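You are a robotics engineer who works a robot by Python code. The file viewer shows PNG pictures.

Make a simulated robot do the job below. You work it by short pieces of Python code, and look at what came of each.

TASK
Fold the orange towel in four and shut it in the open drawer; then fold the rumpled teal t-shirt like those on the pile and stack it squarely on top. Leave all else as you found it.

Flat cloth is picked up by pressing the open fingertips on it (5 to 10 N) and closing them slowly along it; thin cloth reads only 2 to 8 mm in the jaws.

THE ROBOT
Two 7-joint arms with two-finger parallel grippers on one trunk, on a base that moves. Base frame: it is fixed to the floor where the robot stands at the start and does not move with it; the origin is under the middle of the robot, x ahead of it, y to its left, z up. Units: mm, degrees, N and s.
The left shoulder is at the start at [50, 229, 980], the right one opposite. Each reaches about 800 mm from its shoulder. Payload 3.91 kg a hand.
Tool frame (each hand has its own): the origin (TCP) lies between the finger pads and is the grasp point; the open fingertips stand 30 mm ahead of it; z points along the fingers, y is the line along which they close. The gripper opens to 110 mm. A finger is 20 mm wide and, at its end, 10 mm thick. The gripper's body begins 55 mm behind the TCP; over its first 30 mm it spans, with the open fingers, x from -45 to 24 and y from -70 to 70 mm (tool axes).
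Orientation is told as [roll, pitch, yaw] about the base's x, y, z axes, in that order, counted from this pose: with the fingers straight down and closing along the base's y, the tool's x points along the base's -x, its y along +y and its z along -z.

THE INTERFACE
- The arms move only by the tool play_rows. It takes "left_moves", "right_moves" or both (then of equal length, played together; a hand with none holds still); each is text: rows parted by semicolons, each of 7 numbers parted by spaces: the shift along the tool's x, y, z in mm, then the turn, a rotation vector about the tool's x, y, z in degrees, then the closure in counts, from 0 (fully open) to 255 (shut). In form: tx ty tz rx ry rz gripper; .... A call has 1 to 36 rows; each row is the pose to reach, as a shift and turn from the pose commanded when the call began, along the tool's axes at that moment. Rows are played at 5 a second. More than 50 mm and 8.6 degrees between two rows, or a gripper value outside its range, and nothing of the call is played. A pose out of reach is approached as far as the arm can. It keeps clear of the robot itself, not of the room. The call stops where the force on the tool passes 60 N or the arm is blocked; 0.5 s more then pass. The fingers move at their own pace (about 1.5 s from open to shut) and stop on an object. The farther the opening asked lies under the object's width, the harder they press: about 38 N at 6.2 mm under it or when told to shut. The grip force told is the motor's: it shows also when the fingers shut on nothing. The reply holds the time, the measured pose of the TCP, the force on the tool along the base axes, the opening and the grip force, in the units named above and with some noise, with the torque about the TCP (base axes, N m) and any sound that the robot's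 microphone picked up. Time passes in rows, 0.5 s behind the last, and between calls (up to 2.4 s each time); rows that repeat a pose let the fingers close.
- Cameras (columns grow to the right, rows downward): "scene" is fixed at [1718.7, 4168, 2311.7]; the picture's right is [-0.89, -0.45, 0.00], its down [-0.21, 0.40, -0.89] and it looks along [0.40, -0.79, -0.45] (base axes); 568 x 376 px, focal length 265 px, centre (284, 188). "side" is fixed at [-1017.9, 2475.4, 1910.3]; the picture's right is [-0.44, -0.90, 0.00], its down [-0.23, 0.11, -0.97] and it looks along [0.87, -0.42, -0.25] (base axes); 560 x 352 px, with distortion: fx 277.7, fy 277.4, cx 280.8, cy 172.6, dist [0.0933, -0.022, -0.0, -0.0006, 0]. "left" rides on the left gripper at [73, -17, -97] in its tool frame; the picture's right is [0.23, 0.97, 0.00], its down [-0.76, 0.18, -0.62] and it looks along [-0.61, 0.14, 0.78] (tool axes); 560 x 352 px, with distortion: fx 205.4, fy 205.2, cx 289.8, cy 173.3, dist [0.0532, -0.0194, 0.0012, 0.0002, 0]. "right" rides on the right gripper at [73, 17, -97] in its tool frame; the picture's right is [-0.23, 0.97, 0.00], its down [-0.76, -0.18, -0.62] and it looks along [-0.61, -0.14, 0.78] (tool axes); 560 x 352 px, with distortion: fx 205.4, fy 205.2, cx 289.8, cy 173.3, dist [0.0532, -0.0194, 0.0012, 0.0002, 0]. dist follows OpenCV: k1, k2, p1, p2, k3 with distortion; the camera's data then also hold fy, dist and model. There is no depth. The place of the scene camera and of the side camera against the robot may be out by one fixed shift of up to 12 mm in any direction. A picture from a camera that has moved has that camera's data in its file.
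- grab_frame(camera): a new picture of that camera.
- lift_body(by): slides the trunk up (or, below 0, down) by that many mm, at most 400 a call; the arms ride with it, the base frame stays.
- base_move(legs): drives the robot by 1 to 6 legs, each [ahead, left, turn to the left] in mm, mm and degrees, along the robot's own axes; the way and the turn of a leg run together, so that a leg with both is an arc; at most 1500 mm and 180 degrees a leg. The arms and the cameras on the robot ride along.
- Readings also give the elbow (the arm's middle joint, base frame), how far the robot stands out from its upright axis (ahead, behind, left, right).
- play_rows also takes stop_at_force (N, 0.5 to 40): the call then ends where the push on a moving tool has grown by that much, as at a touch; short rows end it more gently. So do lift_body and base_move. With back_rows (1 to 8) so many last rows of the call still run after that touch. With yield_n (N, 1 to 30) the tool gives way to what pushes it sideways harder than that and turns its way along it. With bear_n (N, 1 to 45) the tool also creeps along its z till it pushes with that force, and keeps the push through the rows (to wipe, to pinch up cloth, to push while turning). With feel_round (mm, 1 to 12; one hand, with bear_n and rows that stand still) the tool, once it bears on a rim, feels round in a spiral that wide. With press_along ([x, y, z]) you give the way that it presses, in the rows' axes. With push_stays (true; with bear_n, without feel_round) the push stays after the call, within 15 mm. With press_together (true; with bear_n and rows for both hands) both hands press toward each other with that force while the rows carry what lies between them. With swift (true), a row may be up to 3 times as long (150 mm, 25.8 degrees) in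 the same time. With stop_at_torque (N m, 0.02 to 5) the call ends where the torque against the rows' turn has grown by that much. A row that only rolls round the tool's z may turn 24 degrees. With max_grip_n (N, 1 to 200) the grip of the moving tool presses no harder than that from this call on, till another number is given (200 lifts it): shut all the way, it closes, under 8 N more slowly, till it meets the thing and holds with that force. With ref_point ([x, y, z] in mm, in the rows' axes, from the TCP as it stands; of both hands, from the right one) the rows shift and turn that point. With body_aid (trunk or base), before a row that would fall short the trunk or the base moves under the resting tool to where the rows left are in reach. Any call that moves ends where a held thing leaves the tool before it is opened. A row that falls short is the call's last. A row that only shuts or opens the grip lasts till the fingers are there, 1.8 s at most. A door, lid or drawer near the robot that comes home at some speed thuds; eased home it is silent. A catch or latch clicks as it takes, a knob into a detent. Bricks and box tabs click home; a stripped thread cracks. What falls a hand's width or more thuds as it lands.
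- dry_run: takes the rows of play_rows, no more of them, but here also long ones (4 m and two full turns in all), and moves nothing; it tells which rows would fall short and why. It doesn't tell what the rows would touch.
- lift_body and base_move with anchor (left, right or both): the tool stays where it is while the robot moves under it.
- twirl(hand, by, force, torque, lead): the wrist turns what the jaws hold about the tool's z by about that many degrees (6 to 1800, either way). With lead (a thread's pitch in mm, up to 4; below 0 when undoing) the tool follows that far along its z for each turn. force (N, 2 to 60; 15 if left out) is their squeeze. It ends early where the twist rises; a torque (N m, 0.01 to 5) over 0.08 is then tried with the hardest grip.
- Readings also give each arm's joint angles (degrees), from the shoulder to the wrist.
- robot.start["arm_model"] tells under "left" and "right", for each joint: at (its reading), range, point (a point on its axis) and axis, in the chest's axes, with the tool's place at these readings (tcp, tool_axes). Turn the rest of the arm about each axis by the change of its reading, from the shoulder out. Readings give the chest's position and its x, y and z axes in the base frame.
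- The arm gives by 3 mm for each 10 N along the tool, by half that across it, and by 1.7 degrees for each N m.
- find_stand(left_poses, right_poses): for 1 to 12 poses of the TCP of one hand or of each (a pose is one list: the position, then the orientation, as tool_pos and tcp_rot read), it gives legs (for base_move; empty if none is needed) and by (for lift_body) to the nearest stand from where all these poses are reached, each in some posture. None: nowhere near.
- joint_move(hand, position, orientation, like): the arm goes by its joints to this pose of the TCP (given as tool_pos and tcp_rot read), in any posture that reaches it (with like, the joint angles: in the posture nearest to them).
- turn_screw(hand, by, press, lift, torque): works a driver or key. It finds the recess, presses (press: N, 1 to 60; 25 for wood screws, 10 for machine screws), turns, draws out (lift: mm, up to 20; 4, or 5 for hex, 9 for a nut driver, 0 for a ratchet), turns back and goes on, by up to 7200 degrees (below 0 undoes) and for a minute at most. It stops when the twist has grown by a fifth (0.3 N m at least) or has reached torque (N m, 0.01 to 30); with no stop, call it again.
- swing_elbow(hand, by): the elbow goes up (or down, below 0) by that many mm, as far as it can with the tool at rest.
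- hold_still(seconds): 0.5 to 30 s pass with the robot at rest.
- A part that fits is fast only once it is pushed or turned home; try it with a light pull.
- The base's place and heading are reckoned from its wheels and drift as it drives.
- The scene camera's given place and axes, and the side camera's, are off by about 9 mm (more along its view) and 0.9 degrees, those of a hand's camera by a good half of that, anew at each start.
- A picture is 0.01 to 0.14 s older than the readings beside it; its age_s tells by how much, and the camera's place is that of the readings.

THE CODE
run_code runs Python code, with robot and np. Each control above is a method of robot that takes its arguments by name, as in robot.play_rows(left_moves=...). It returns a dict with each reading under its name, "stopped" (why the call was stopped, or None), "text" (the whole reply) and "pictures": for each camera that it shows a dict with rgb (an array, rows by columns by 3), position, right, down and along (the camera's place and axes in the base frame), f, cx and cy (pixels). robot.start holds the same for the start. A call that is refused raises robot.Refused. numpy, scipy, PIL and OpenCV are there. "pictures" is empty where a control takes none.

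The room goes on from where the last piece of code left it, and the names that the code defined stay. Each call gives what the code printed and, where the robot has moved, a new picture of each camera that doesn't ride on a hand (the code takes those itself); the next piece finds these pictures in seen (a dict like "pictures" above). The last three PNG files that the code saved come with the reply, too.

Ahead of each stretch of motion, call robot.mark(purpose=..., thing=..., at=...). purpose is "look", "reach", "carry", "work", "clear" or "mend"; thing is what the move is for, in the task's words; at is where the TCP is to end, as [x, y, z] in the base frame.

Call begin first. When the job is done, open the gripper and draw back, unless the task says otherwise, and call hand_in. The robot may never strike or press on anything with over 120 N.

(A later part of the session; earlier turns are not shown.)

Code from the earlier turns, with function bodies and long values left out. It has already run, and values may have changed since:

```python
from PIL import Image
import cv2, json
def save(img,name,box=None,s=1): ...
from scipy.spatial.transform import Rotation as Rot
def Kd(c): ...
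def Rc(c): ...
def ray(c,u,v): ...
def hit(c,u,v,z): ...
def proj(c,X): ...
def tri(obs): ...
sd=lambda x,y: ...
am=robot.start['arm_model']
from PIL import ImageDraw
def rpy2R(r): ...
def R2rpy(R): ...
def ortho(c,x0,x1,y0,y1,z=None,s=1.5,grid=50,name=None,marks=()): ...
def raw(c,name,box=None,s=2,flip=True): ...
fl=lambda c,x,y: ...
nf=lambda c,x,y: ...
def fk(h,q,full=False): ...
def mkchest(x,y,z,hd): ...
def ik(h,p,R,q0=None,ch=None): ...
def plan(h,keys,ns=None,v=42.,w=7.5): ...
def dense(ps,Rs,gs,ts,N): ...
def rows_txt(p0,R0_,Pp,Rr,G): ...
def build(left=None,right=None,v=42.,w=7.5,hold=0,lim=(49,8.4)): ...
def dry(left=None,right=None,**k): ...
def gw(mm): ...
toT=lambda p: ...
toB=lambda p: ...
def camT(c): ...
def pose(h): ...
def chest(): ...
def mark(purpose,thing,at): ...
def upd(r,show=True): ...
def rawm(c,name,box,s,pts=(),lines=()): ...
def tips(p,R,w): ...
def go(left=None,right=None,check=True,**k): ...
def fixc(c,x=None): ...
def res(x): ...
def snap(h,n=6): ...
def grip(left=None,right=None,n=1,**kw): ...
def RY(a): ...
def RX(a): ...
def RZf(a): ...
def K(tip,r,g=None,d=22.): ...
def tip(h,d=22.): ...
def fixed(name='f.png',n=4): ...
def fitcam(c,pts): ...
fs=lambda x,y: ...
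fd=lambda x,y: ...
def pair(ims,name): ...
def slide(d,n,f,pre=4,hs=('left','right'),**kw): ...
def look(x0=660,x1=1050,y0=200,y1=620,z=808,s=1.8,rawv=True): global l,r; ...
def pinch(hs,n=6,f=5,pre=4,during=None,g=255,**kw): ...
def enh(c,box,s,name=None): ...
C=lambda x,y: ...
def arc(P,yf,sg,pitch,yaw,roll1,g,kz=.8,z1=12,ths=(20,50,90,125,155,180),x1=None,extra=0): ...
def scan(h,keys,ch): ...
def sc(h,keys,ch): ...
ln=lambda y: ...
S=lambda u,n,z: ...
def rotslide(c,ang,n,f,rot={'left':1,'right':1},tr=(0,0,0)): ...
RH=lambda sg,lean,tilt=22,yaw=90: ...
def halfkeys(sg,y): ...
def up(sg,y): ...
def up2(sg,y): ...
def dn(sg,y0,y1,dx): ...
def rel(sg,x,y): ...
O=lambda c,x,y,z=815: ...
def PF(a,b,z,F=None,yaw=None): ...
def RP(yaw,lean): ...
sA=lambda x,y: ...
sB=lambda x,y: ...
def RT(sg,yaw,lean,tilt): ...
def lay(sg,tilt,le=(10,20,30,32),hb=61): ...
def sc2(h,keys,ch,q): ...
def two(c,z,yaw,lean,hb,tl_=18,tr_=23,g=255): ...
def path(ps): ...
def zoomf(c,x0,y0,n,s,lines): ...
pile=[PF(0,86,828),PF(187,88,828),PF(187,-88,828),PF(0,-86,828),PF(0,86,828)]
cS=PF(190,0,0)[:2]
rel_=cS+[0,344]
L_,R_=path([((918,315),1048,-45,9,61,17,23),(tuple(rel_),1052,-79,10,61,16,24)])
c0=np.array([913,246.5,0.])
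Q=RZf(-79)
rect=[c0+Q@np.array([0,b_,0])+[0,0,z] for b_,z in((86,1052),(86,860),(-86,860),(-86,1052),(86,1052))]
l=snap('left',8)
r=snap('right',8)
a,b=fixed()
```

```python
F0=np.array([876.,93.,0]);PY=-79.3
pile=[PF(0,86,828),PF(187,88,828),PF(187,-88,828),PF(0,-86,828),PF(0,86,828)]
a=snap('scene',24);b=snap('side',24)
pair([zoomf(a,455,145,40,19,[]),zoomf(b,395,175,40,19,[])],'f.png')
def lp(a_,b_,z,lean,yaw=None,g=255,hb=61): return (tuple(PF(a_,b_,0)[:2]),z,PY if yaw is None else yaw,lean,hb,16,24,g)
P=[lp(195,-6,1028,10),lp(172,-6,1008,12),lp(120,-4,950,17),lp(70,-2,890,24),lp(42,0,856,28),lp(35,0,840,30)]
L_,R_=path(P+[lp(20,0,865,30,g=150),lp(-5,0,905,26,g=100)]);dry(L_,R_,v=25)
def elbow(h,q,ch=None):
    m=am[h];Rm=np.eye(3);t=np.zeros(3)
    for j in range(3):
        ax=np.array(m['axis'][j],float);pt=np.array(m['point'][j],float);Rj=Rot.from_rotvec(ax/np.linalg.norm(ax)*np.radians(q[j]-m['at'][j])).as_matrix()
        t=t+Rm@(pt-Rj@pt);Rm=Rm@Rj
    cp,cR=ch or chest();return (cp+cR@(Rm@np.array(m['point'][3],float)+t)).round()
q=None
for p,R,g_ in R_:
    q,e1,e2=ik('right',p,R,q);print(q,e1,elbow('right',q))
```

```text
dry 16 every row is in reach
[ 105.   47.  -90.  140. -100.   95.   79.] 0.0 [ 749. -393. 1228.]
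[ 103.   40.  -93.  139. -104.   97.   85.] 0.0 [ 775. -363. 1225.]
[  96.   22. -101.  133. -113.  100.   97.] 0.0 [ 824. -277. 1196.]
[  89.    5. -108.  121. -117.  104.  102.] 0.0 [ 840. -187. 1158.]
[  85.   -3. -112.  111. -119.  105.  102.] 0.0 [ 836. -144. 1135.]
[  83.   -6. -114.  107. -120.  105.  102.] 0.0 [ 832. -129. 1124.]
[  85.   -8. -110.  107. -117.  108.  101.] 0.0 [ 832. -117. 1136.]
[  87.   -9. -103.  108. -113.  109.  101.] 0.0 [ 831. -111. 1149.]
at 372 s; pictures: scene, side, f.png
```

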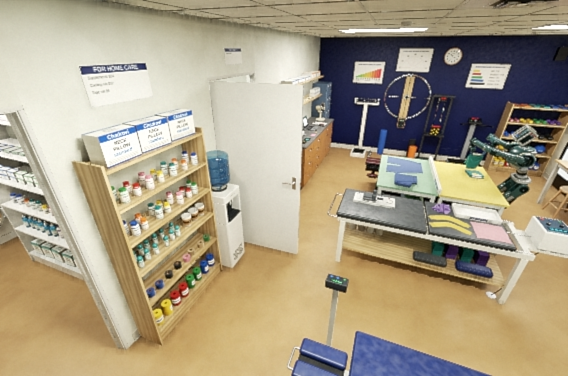

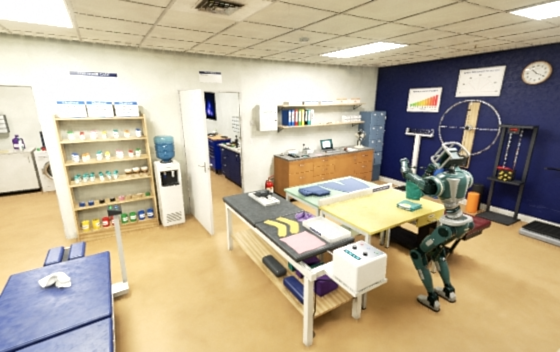

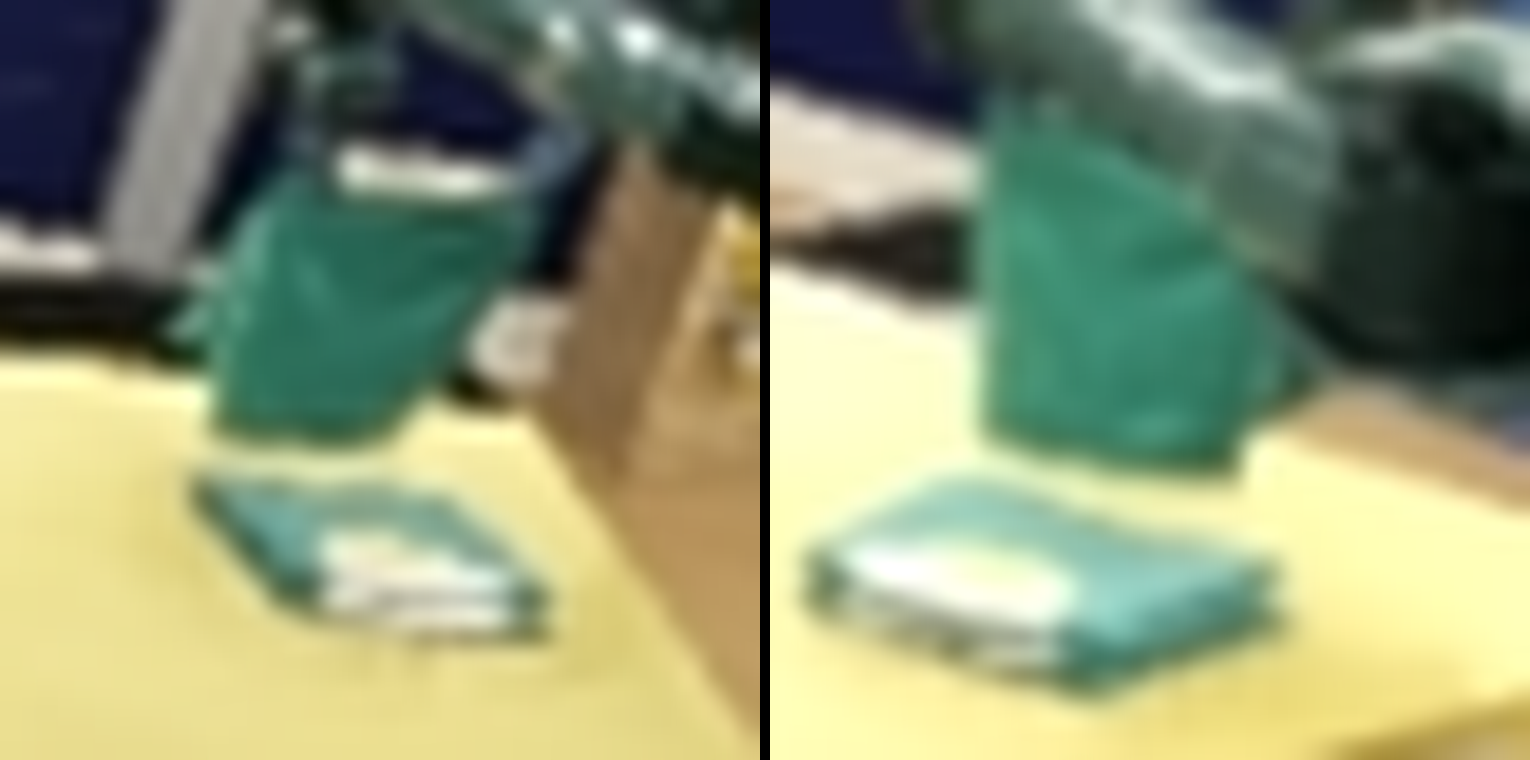

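```python
mark('carry','folded teal t-shirt',PF(33,61,865))
P=[lp(194,-4,1028,10),lp(172,-4,1008,12),lp(120,-3,950,17),lp(88,-2,912,21)]
go(*path(P),v=16)
l=snap('left',8);r=snap('right',8)
pair([rawm(l,None,(0,0,560,352),1.4,lines=[pile]),rawm(r,None,(0,0,560,352),1.4,lines=[pile])],'l.png')
mk=[p for p in pile]
pair([ortho(l,740,1060,-180,160,z=838,s=2.2,marks=mk),ortho(r,740,1060,-180,160,z=838,s=2.2,marks=mk)],'o.png')
a=snap('scene',16);b=snap('side',16)
pair([zoomf(a,455,145,40,19,[]),zoomf(b,395,175,40,19,[])],'f.png')
```

```text
t 375.1 stopped None chestT [ 478.   47. 1170.] hd 0.6
  left [956.4  28.4 938.9] [-21.7  14.6   4.8] F [-1.2 -0.7  0. ] w 6.8 17.2 q [  76.   17.  -80.   77.  -81.   79. -116.] el [ 821.  348. 1102.]
  right [817.    1.9 939.9] [  22.7   22.5 -160.3] F [ 0.2  0.2 -0.1] w 7.6 14.4 q [  95.   10. -108.  126. -114.   99.  102.] el [ 837. -218. 1192.]
  >> left joints allow a turn about the tool's z of: [50.0, -320.0] | right joints allow a turn about the tool's z of: [80.0, -280.0]
at 375 s; pictures: scene, side, l.png, o.png, f.png
```

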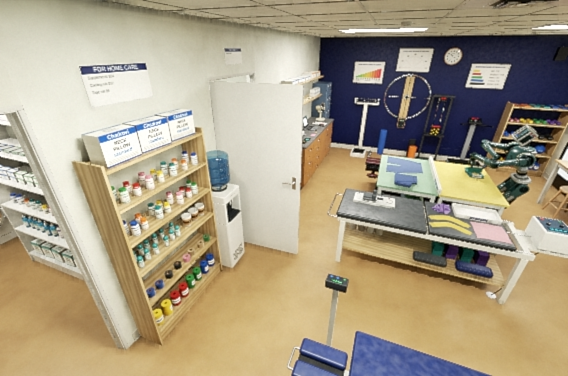

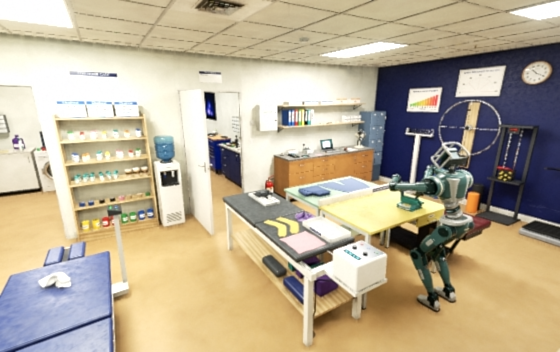

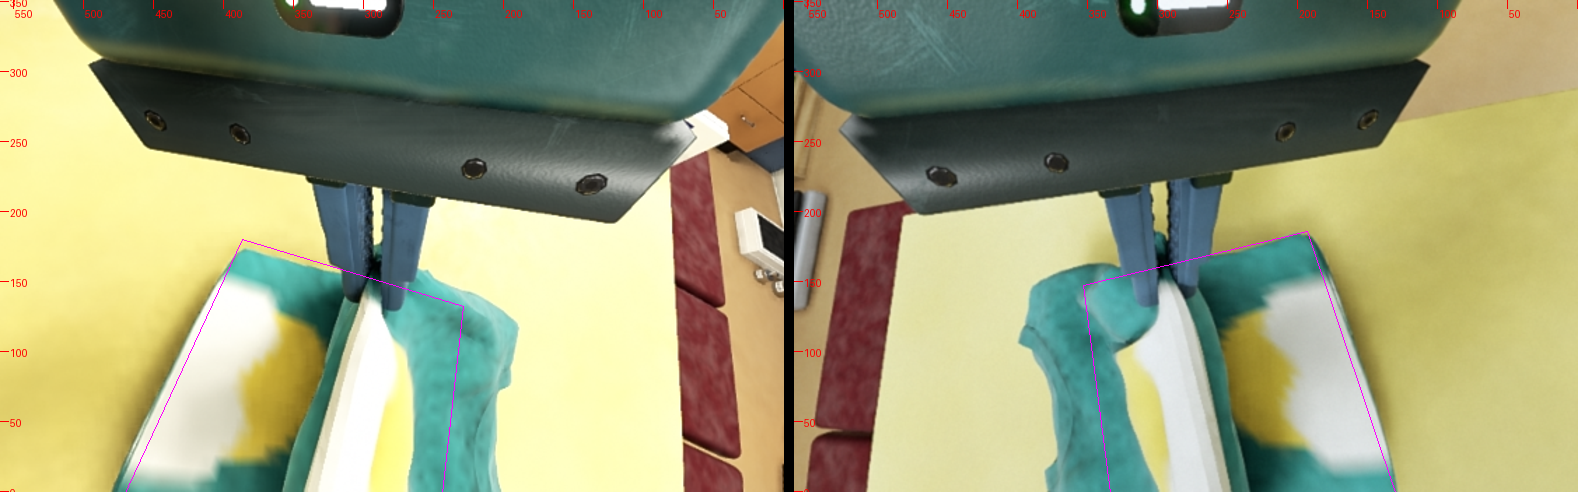

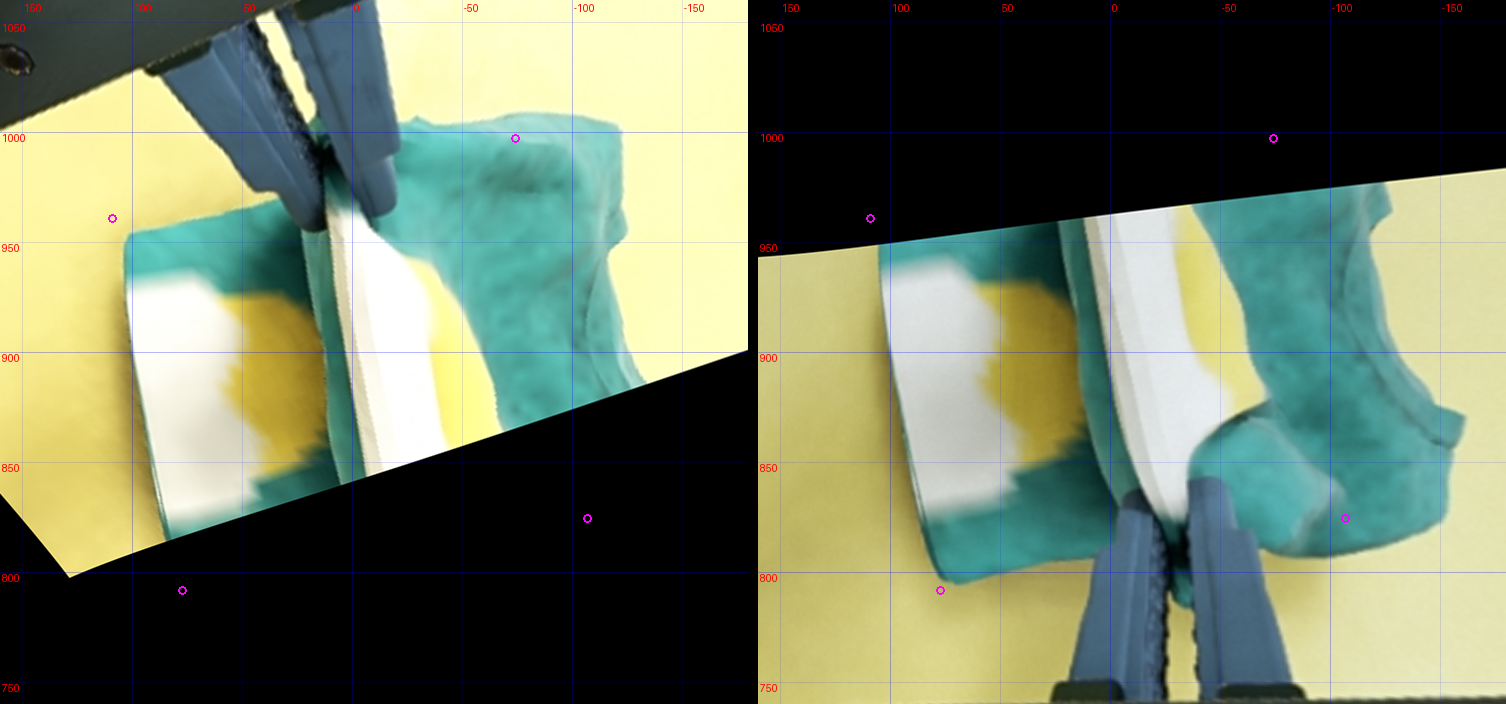

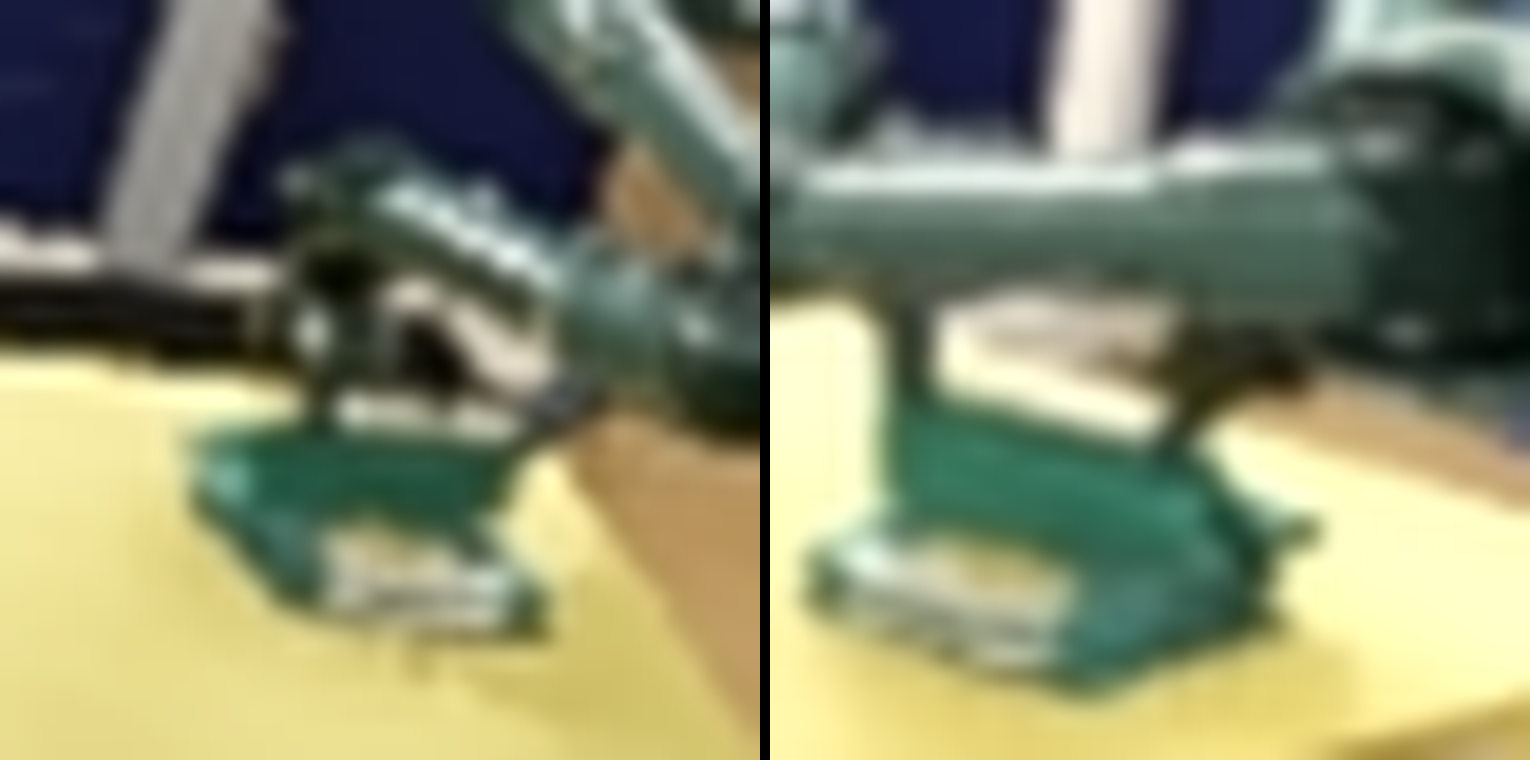

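```python
P=[lp(58,0,882,25),lp(38,0,860,29),lp(31,0,844,32)]
go(*path(P),v=14)
l=snap('left',8);r=snap('right',8)
print(tip('left',30),tip('right',30))
pair([rawm(l,None,(0,0,560,352),1.4,lines=[pile]),rawm(r,None,(0,0,560,352),1.4,lines=[pile])],'l.png')
pair([ortho(l,740,1060,-180,160,z=848,s=2.2,marks=mk),ortho(r,740,1060,-180,160,z=848,s=2.2,marks=mk)],'o.png')
a=snap('scene',16);b=snap('side',16)
pair([zoomf(a,455,145,40,19,[]),zoomf(b,395,175,40,19,[])],'f.png')
```

```text
t 377.2 stopped None chestT [ 477.   47. 1174.] hd 0.6
  left [946.7  90.3 871.6] [-33.3  13.6   2. ] F [-0.9 -0.5  5.8] w 7.2 18.5 q [  64.   30.  -78.   82.  -80.   68. -131.] el [ 778.  415. 1055.]
  right [806.5  63.6 873.5] [  34.6   20.4 -155.9] F [ 0.6  0.4 10.1] w 7.9 14.8 q [  89.  -11. -118.  106. -113.  101.  104.] el [ 829. -101. 1157.]
  >> left joints allow a turn about the tool's z of: [40.0, -310.0] | right joints allow a turn about the tool's z of: [70.0, -280.0]
[941.38266804  73.64200836 847.22883522] [821.27661899  51.55166906 850.35467321]
at 379 s; pictures: scene, side, l.png, o.png, f.png
```

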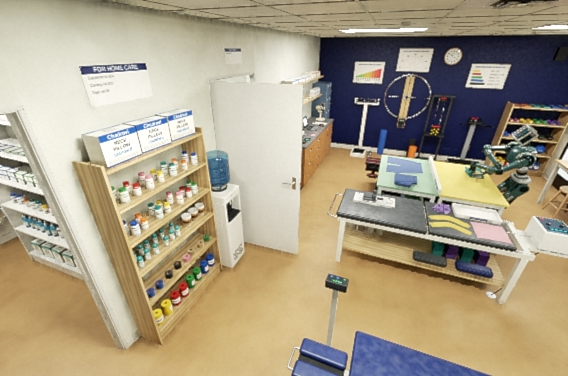

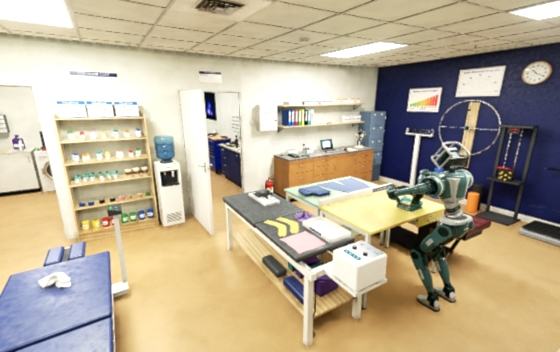

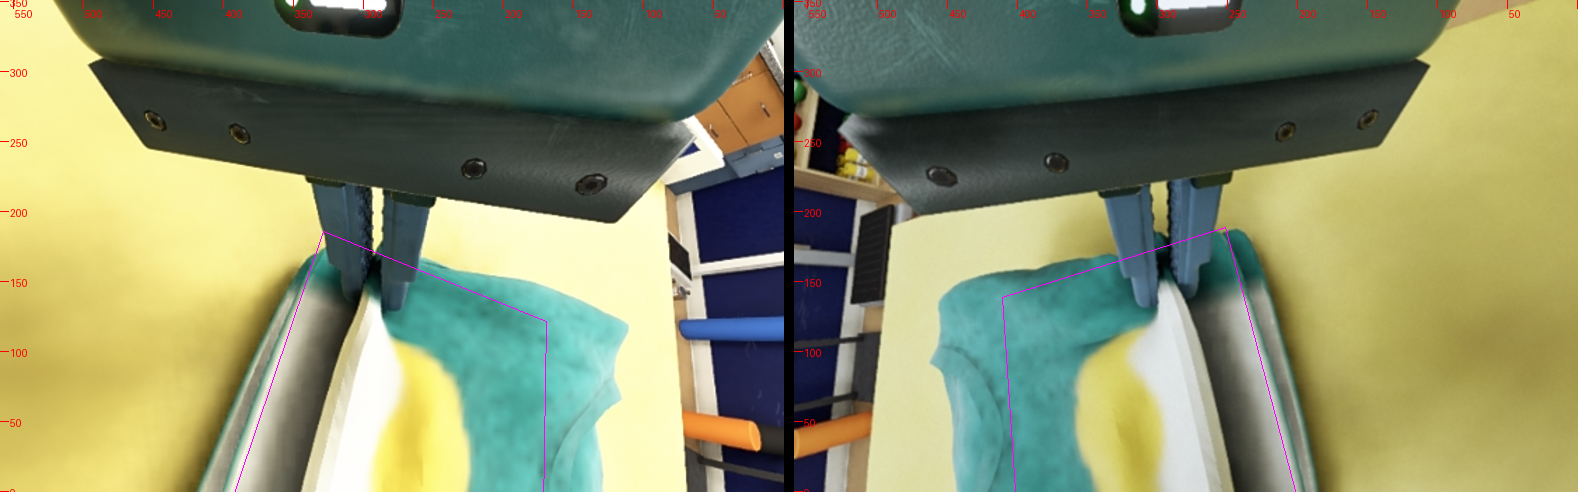

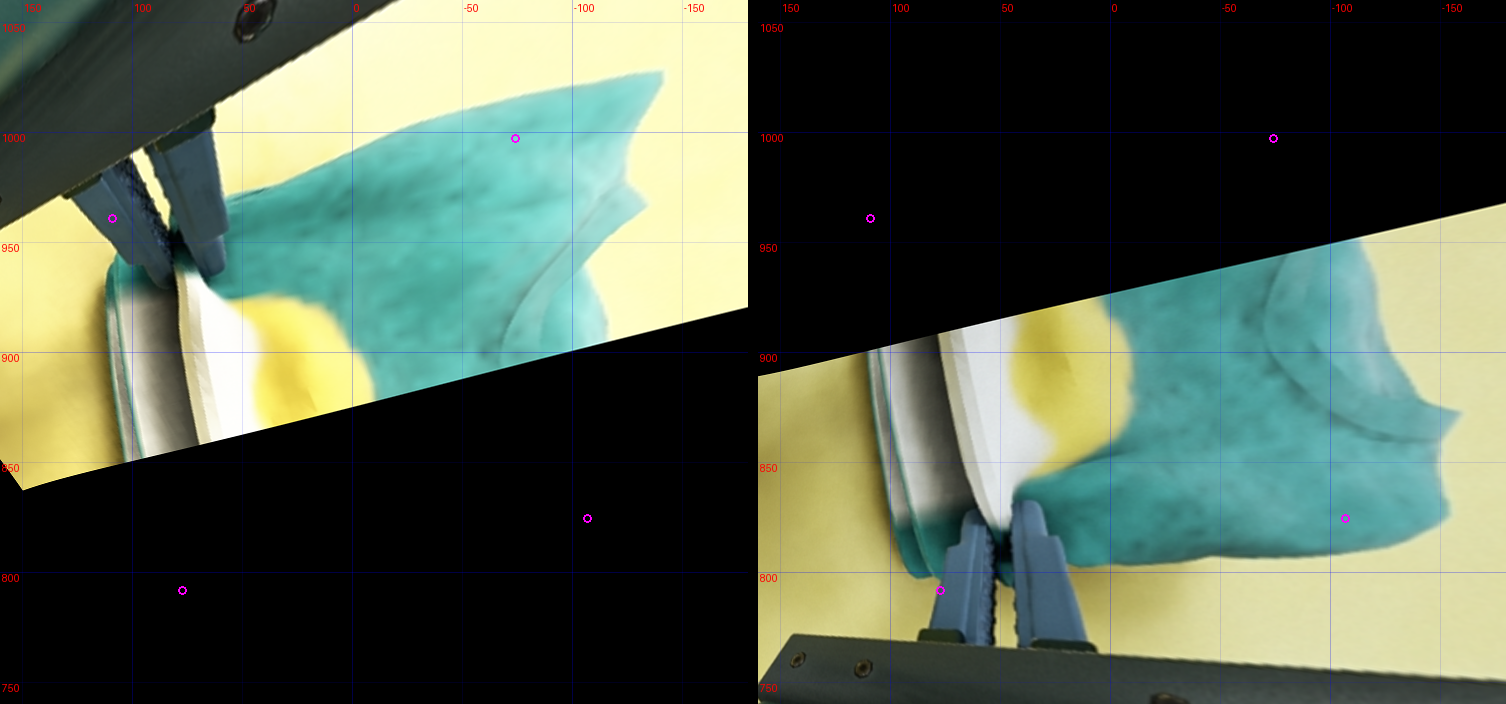

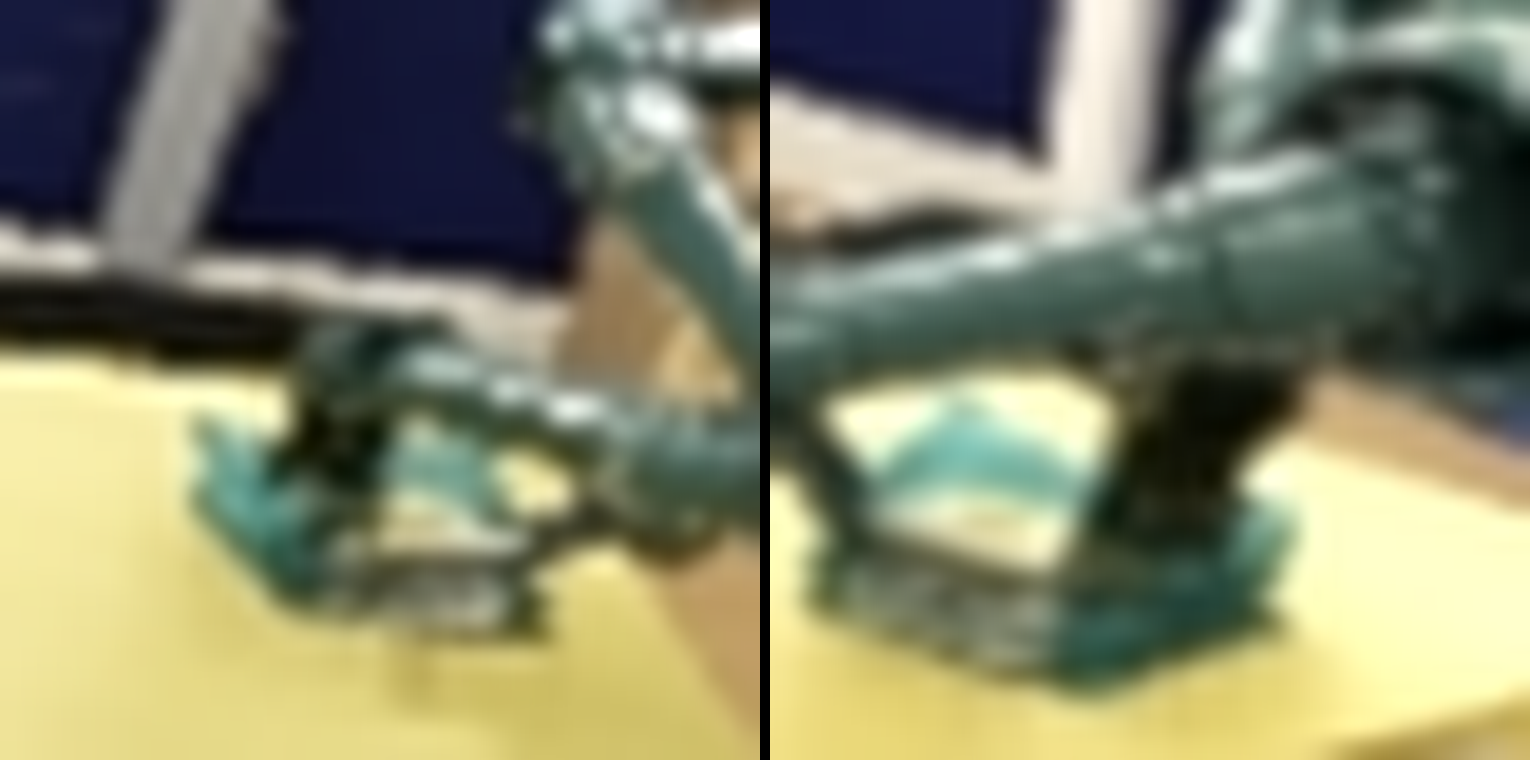

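```python
go(*path([lp(28,0,854,32),lp(21,0,854,32)]),v=8)
mark('clear','folded teal t-shirt',PF(30,90,1000))
go(*path([lp(20,0,859,32,g=gw(22)),lp(8,0,876,31,g=gw(30),hb=65),lp(0,0,915,22,g=gw(45),hb=72),lp(50,0,985,8,g=gw(80),hb=78)]),v=24)
l=snap('left',8);r=snap('right',8)
pair([rawm(l,None,(0,0,560,352),1.4,lines=[pile]),rawm(r,None,(0,0,560,352),1.4,lines=[pile])],'l.png')
pair([ortho(l,740,1060,-180,160,z=850,s=2.2,marks=mk),ortho(r,740,1060,-180,160,z=850,s=2.2,marks=mk)],'o.png')
a=snap('scene',16);b=snap('side',16)
pair([zoomf(a,455,145,40,19,[]),zoomf(b,395,175,40,19,[])],'f.png')
```

```text
t 379.6 stopped None chestT [ 478.   47. 1174.] hd 0.6
  left [945.  100.6 876.2] [-33.   13.8   2. ] F [-1.1 -1.7  1.1] w 6.8 16.7 q [  64.   32.  -77.   84.  -80.   69. -131.] el [ 774.  423. 1058.]
  right [805.7  72.4 876.7] [  34.3   20.1 -156.1] F [ 0.6 -0.8  1.3] w 7.6 13.9 q [  89.  -12. -117.  104. -112.  101.  104.] el [ 828.  -95. 1157.]
  >> left joints allow a turn about the tool's z of: [40.0, -310.0] | right joints allow a turn about the tool's z of: [70.0, -280.0]
t 382.2 stopped None chestT [ 478.   47. 1173.] hd 0.6
  left [ 969.4   63.1 1013.4] [-8.1 15.7  8.5] F [-0.2 -0.5  0.1] w 79.6 0.1 q [  87.   14.  -81.   70.  -78.   96. -113.] el [ 832.  332. 1159.]
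  right [ 796.3   30.5 1014.1] [   8.5   23.6 -165.5] F [-0.6  0.2  0.3] w 79.6 0.0 q [ 102.   14.  -96.  131. -104.   93.  105.] el [ 828. -236. 1237.]
  >> left joints allow a turn about the tool's z of: [60.0, -290.0] | right joints allow a turn about the tool's z of: [70.0, -280.0]
at 382 s; pictures: scene, side, l.png, o.png, f.png
```

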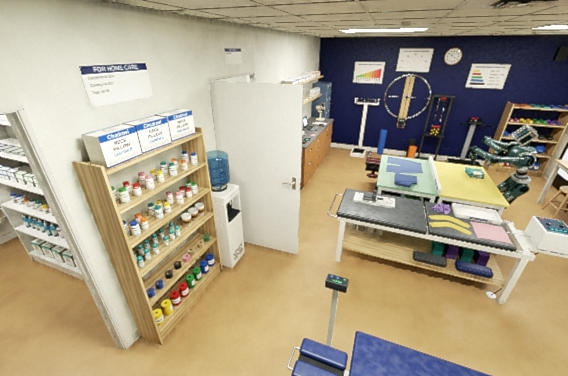

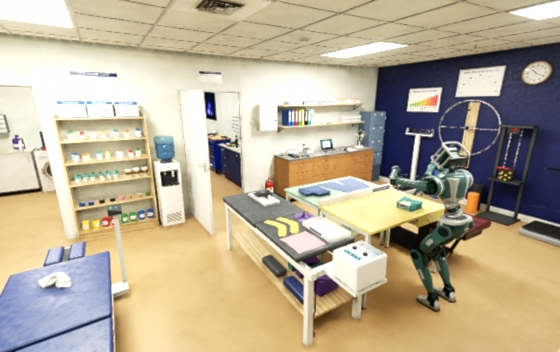

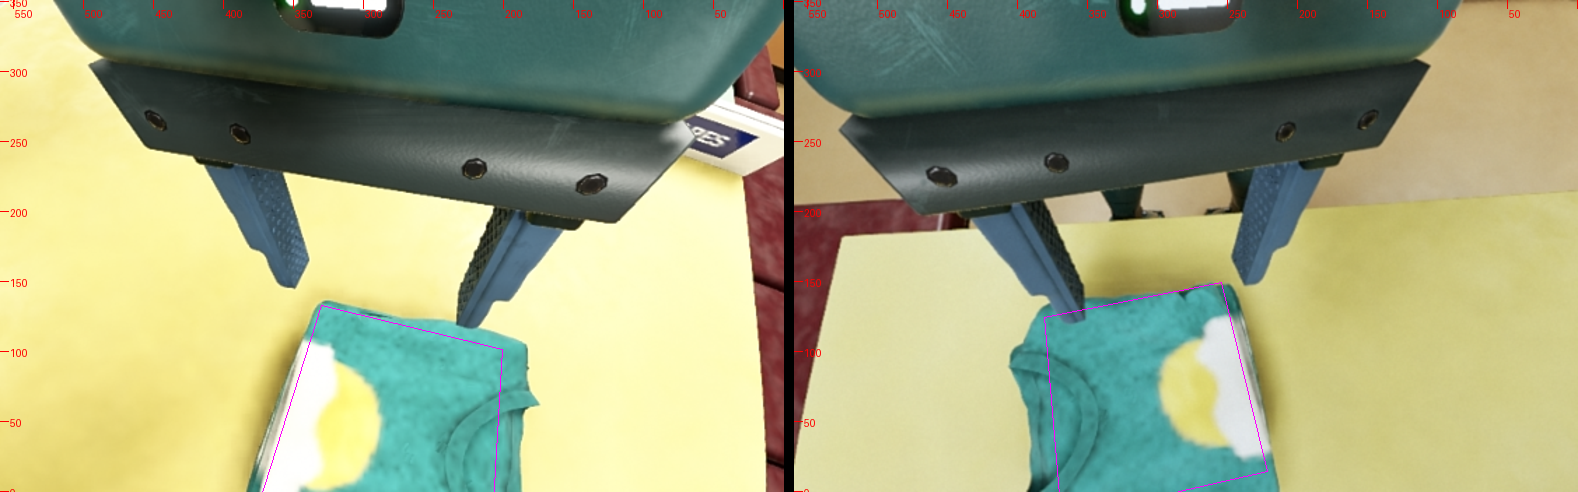

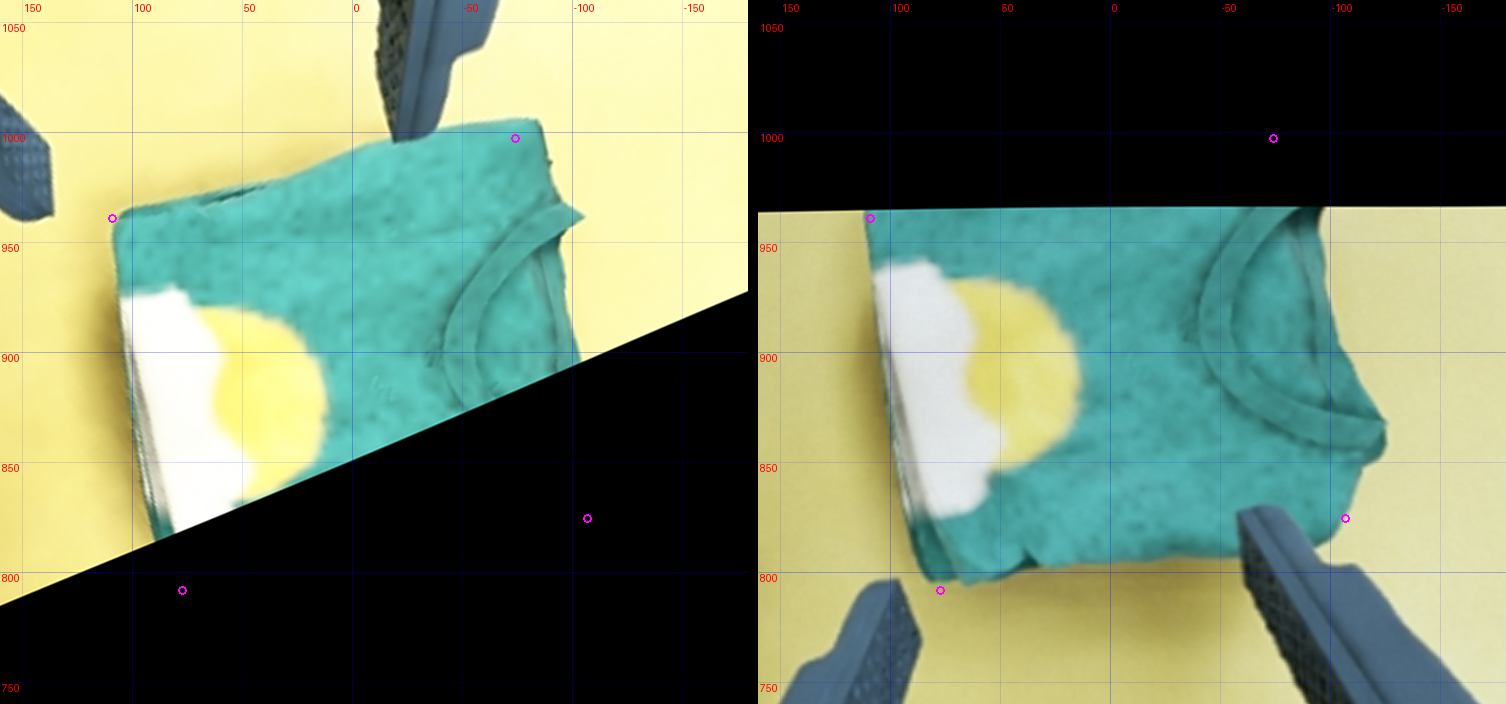

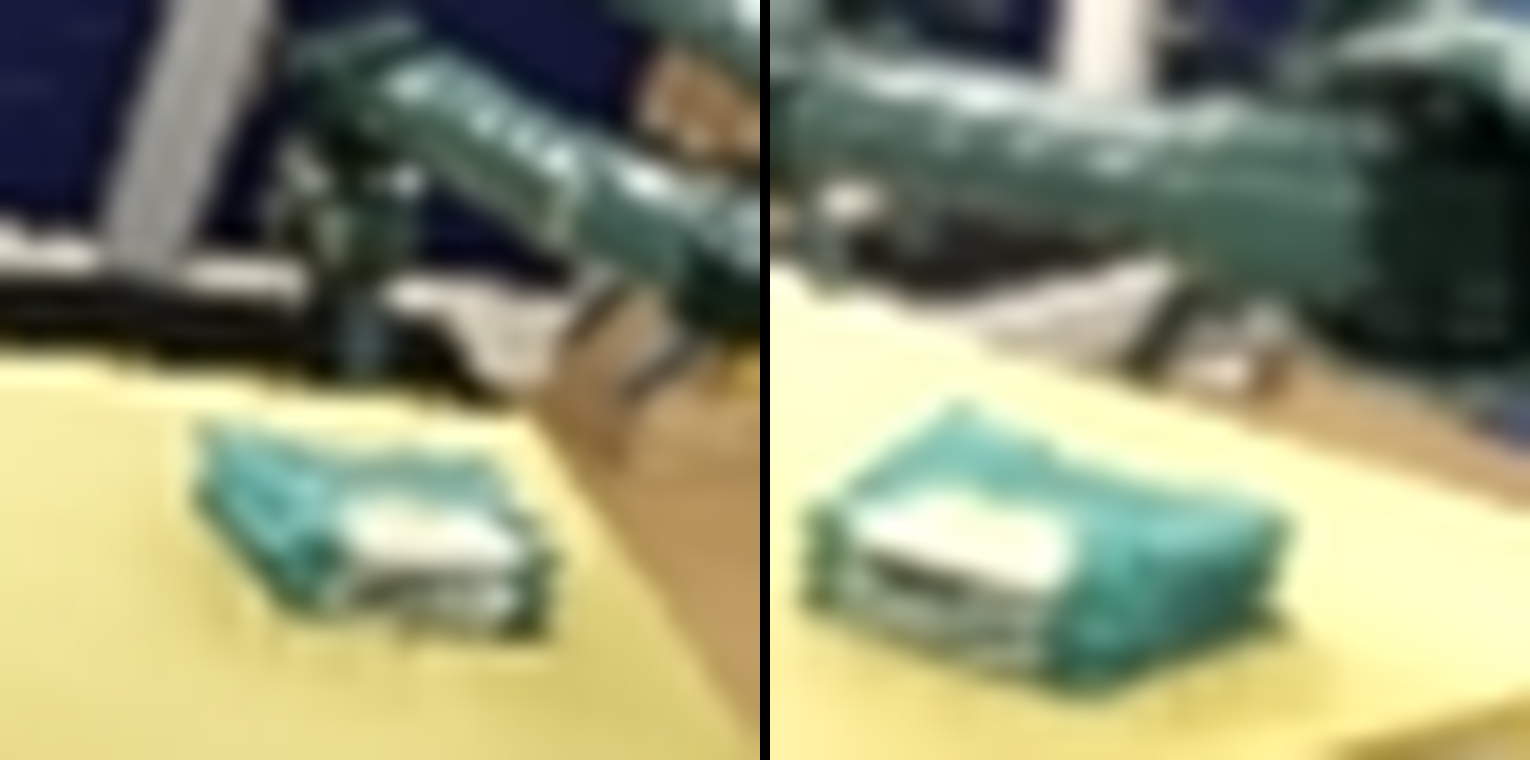

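```python
O=lambda c,x,y,z=850:(c,*proj(c,np.array([[x,y,z]],float))[0])
for n,pl,pr in [('sun top',(878,11),(888,13)),('cloud dip',(878,63),(888,66)),('neck',(905,-42),(915,-40)),('white far',(926,104),(938,107))]:
    print(n,tri([O(l,*pl),O(r,*pr)]))
print(l['position'],r['position'])
pair([raw(l,None,(160,0,400,160),3.3),raw(r,None,(200,0,420,160),3.3)],'a.png')
a=snap('scene',30);b=snap('side',30)
pair([zoomf(a,461,162,28,27,[]),zoomf(b,394,191,32,24,[])],'f.png')
```

```text
sun top (array([882.4,  14.9, 875.1]), [np.float64(0.2), np.float64(0.2)])
cloud dip (array([882.3,  62.7, 875.4]), [np.float64(0.7), np.float64(0.7)])
neck (array([906.9, -33.3, 875.2]), [np.float64(0.2), np.float64(0.2)])
white far (array([926. ,  99. , 879.9]), [np.float64(0.6), np.float64(0.6)])
[ 926.71865356   51.69380678 1127.11157401] [ 824.16200255   37.29342173 1132.2035915 ]
at 382 s; pictures: a.png, f.png
```

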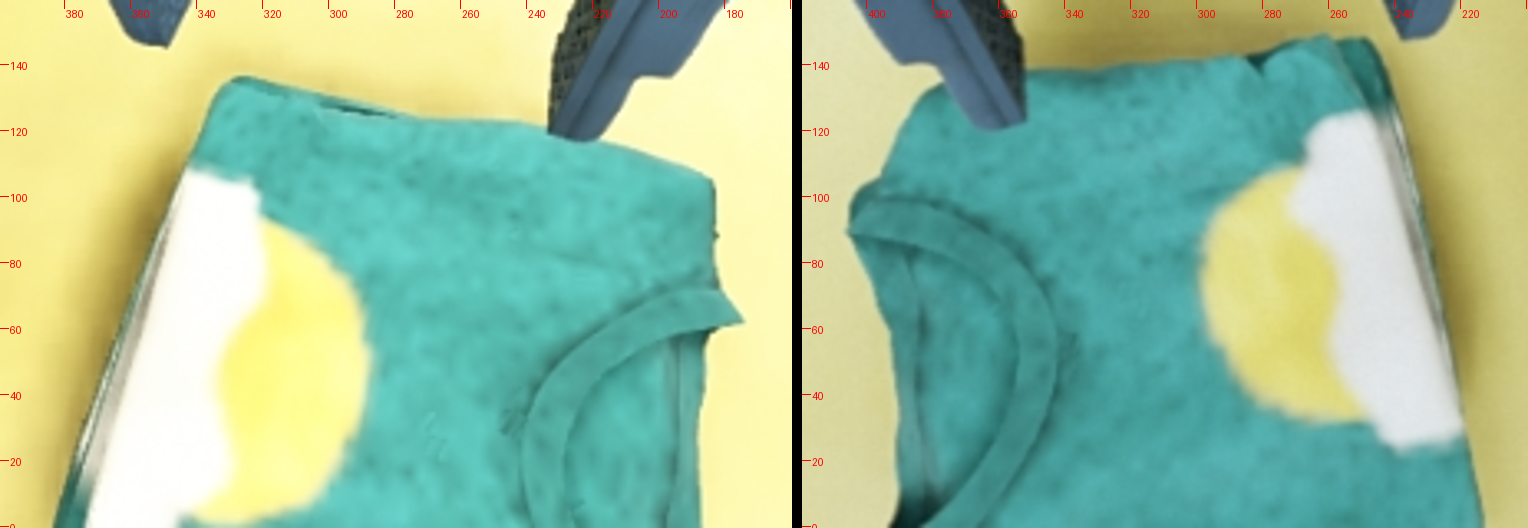

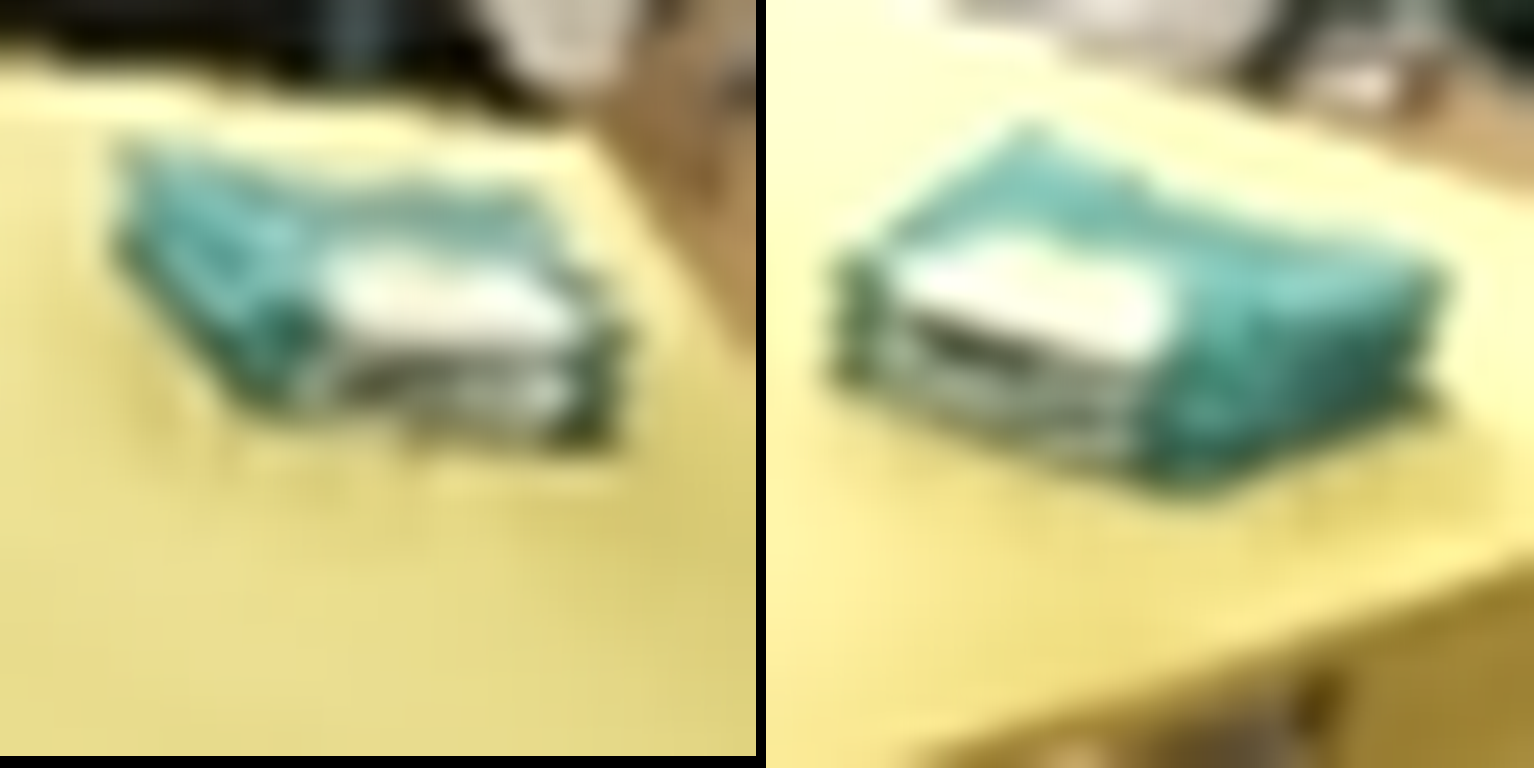

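```python
mark('look','hem of the folded teal t-shirt',[880,-270,885])
Rv=RT(-1,PY,-35,15)
go(None,[K([850,-130,990],RT(-1,PY,-10,20),gw(80),30),K([890,-255,865],Rv,gw(80),30)])
r=snap('right',12);print(r['position'])
raw(r,'a.png',None,2.6)
```

```text
t 385.2 stopped None chestT [ 478.   47. 1173.] hd 0.6
  left [ 969.4   63.3 1012.9] [-8.2 15.7  8.5] F [-0.1 -0.6 -0.2] w 79.6 0.1 q [  87.   14.  -81.   70.  -78.   96. -113.] el [ 832.  332. 1159.]
  right [ 884.1 -272.4  890.3] [ -35.7   12.2 -178.2] F [-0.4  0.3  0.7] w 79.6 0.0 q [  78.   81. -101.  104.  -60.   49.   -1.] el [ 596. -485. 1155.]
  >> right joints allow a turn about the tool's z of: [170.0, -170.0]
[ 943.31699834 -338.00653109  974.31599528]
at 385 s; pictures: scene, side, a.png
```

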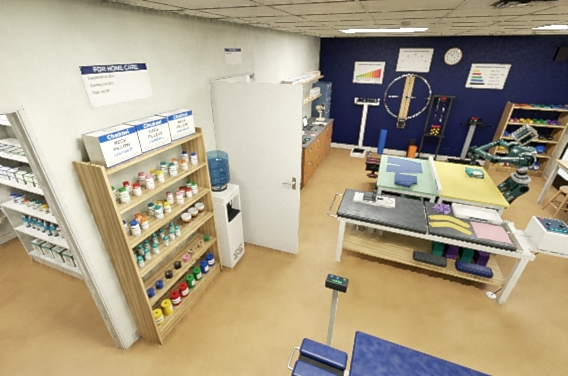

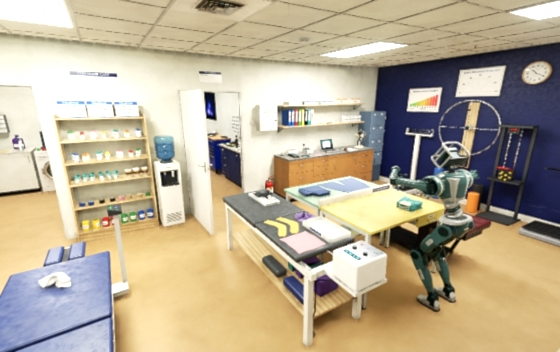

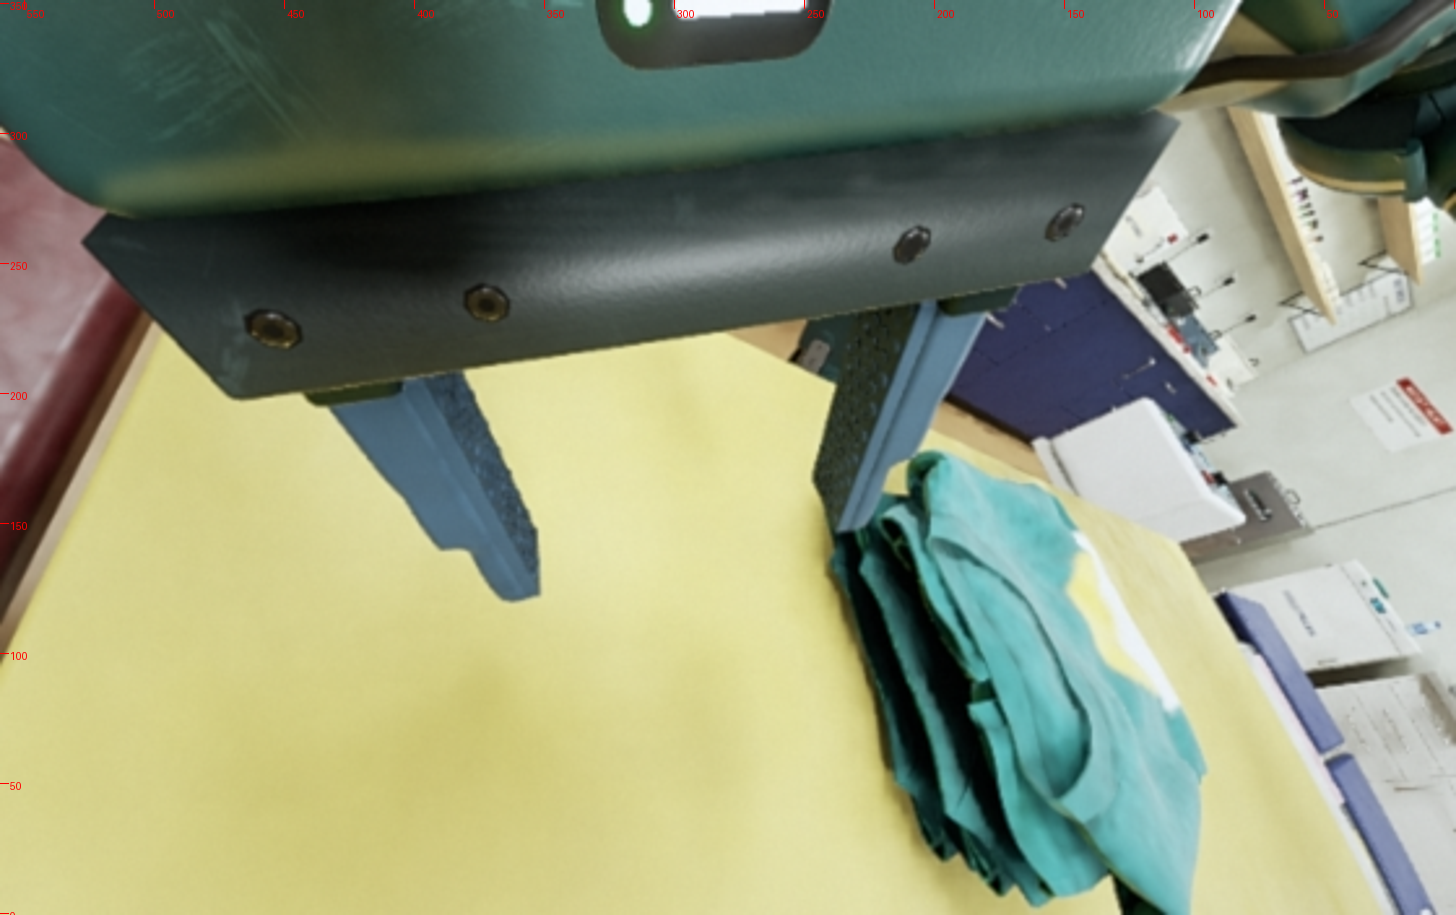

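```python
def vview(c,target,f=1300,W=1400,H=700,gam=0.7,lines=()):
    o=np.array(c['position'],float);d=np.array(target,float)-o;d/=np.linalg.norm(d);rt=np.cross(d,[0,0,1.]);rt/=np.linalg.norm(rt);dn_=np.cross(d,rt)
    u,v=np.meshgrid(np.arange(W)-W/2,np.arange(H)-H/2)
    P=o+300*(d[None]+u.reshape(-1,1)/f*rt+v.reshape(-1,1)/f*dn_)
    uv=proj(c,P).astype(np.float32)
    im=cv2.remap(c['rgb'],uv[:,0].reshape(H,W),uv[:,1].reshape(H,W),cv2.INTER_CUBIC)
    im=Image.fromarray((255*(np.clip(im,0,255)/255.)**gam).astype(np.uint8));dr=ImageDraw.Draw(im)
    for L_ in lines:
        X=np.array(L_,float)-o;dr.line([(W/2+f*(x@rt)/(x@d),H/2+f*(x@dn_)/(x@d)) for x in X],fill=(255,0,255))
    return im
r=snap('right',20)
vview(r,PF(170,0,835),f=1500,H=760).save('a.png')
vview(r,PF(170,0,835),f=1500,H=760,lines=[[PF(190,b_,z) for b_ in (-88,88)] for z in (802,830,850,870)]).save('b.png')
```

```text
at 385 s; pictures: a.png, b.png
```

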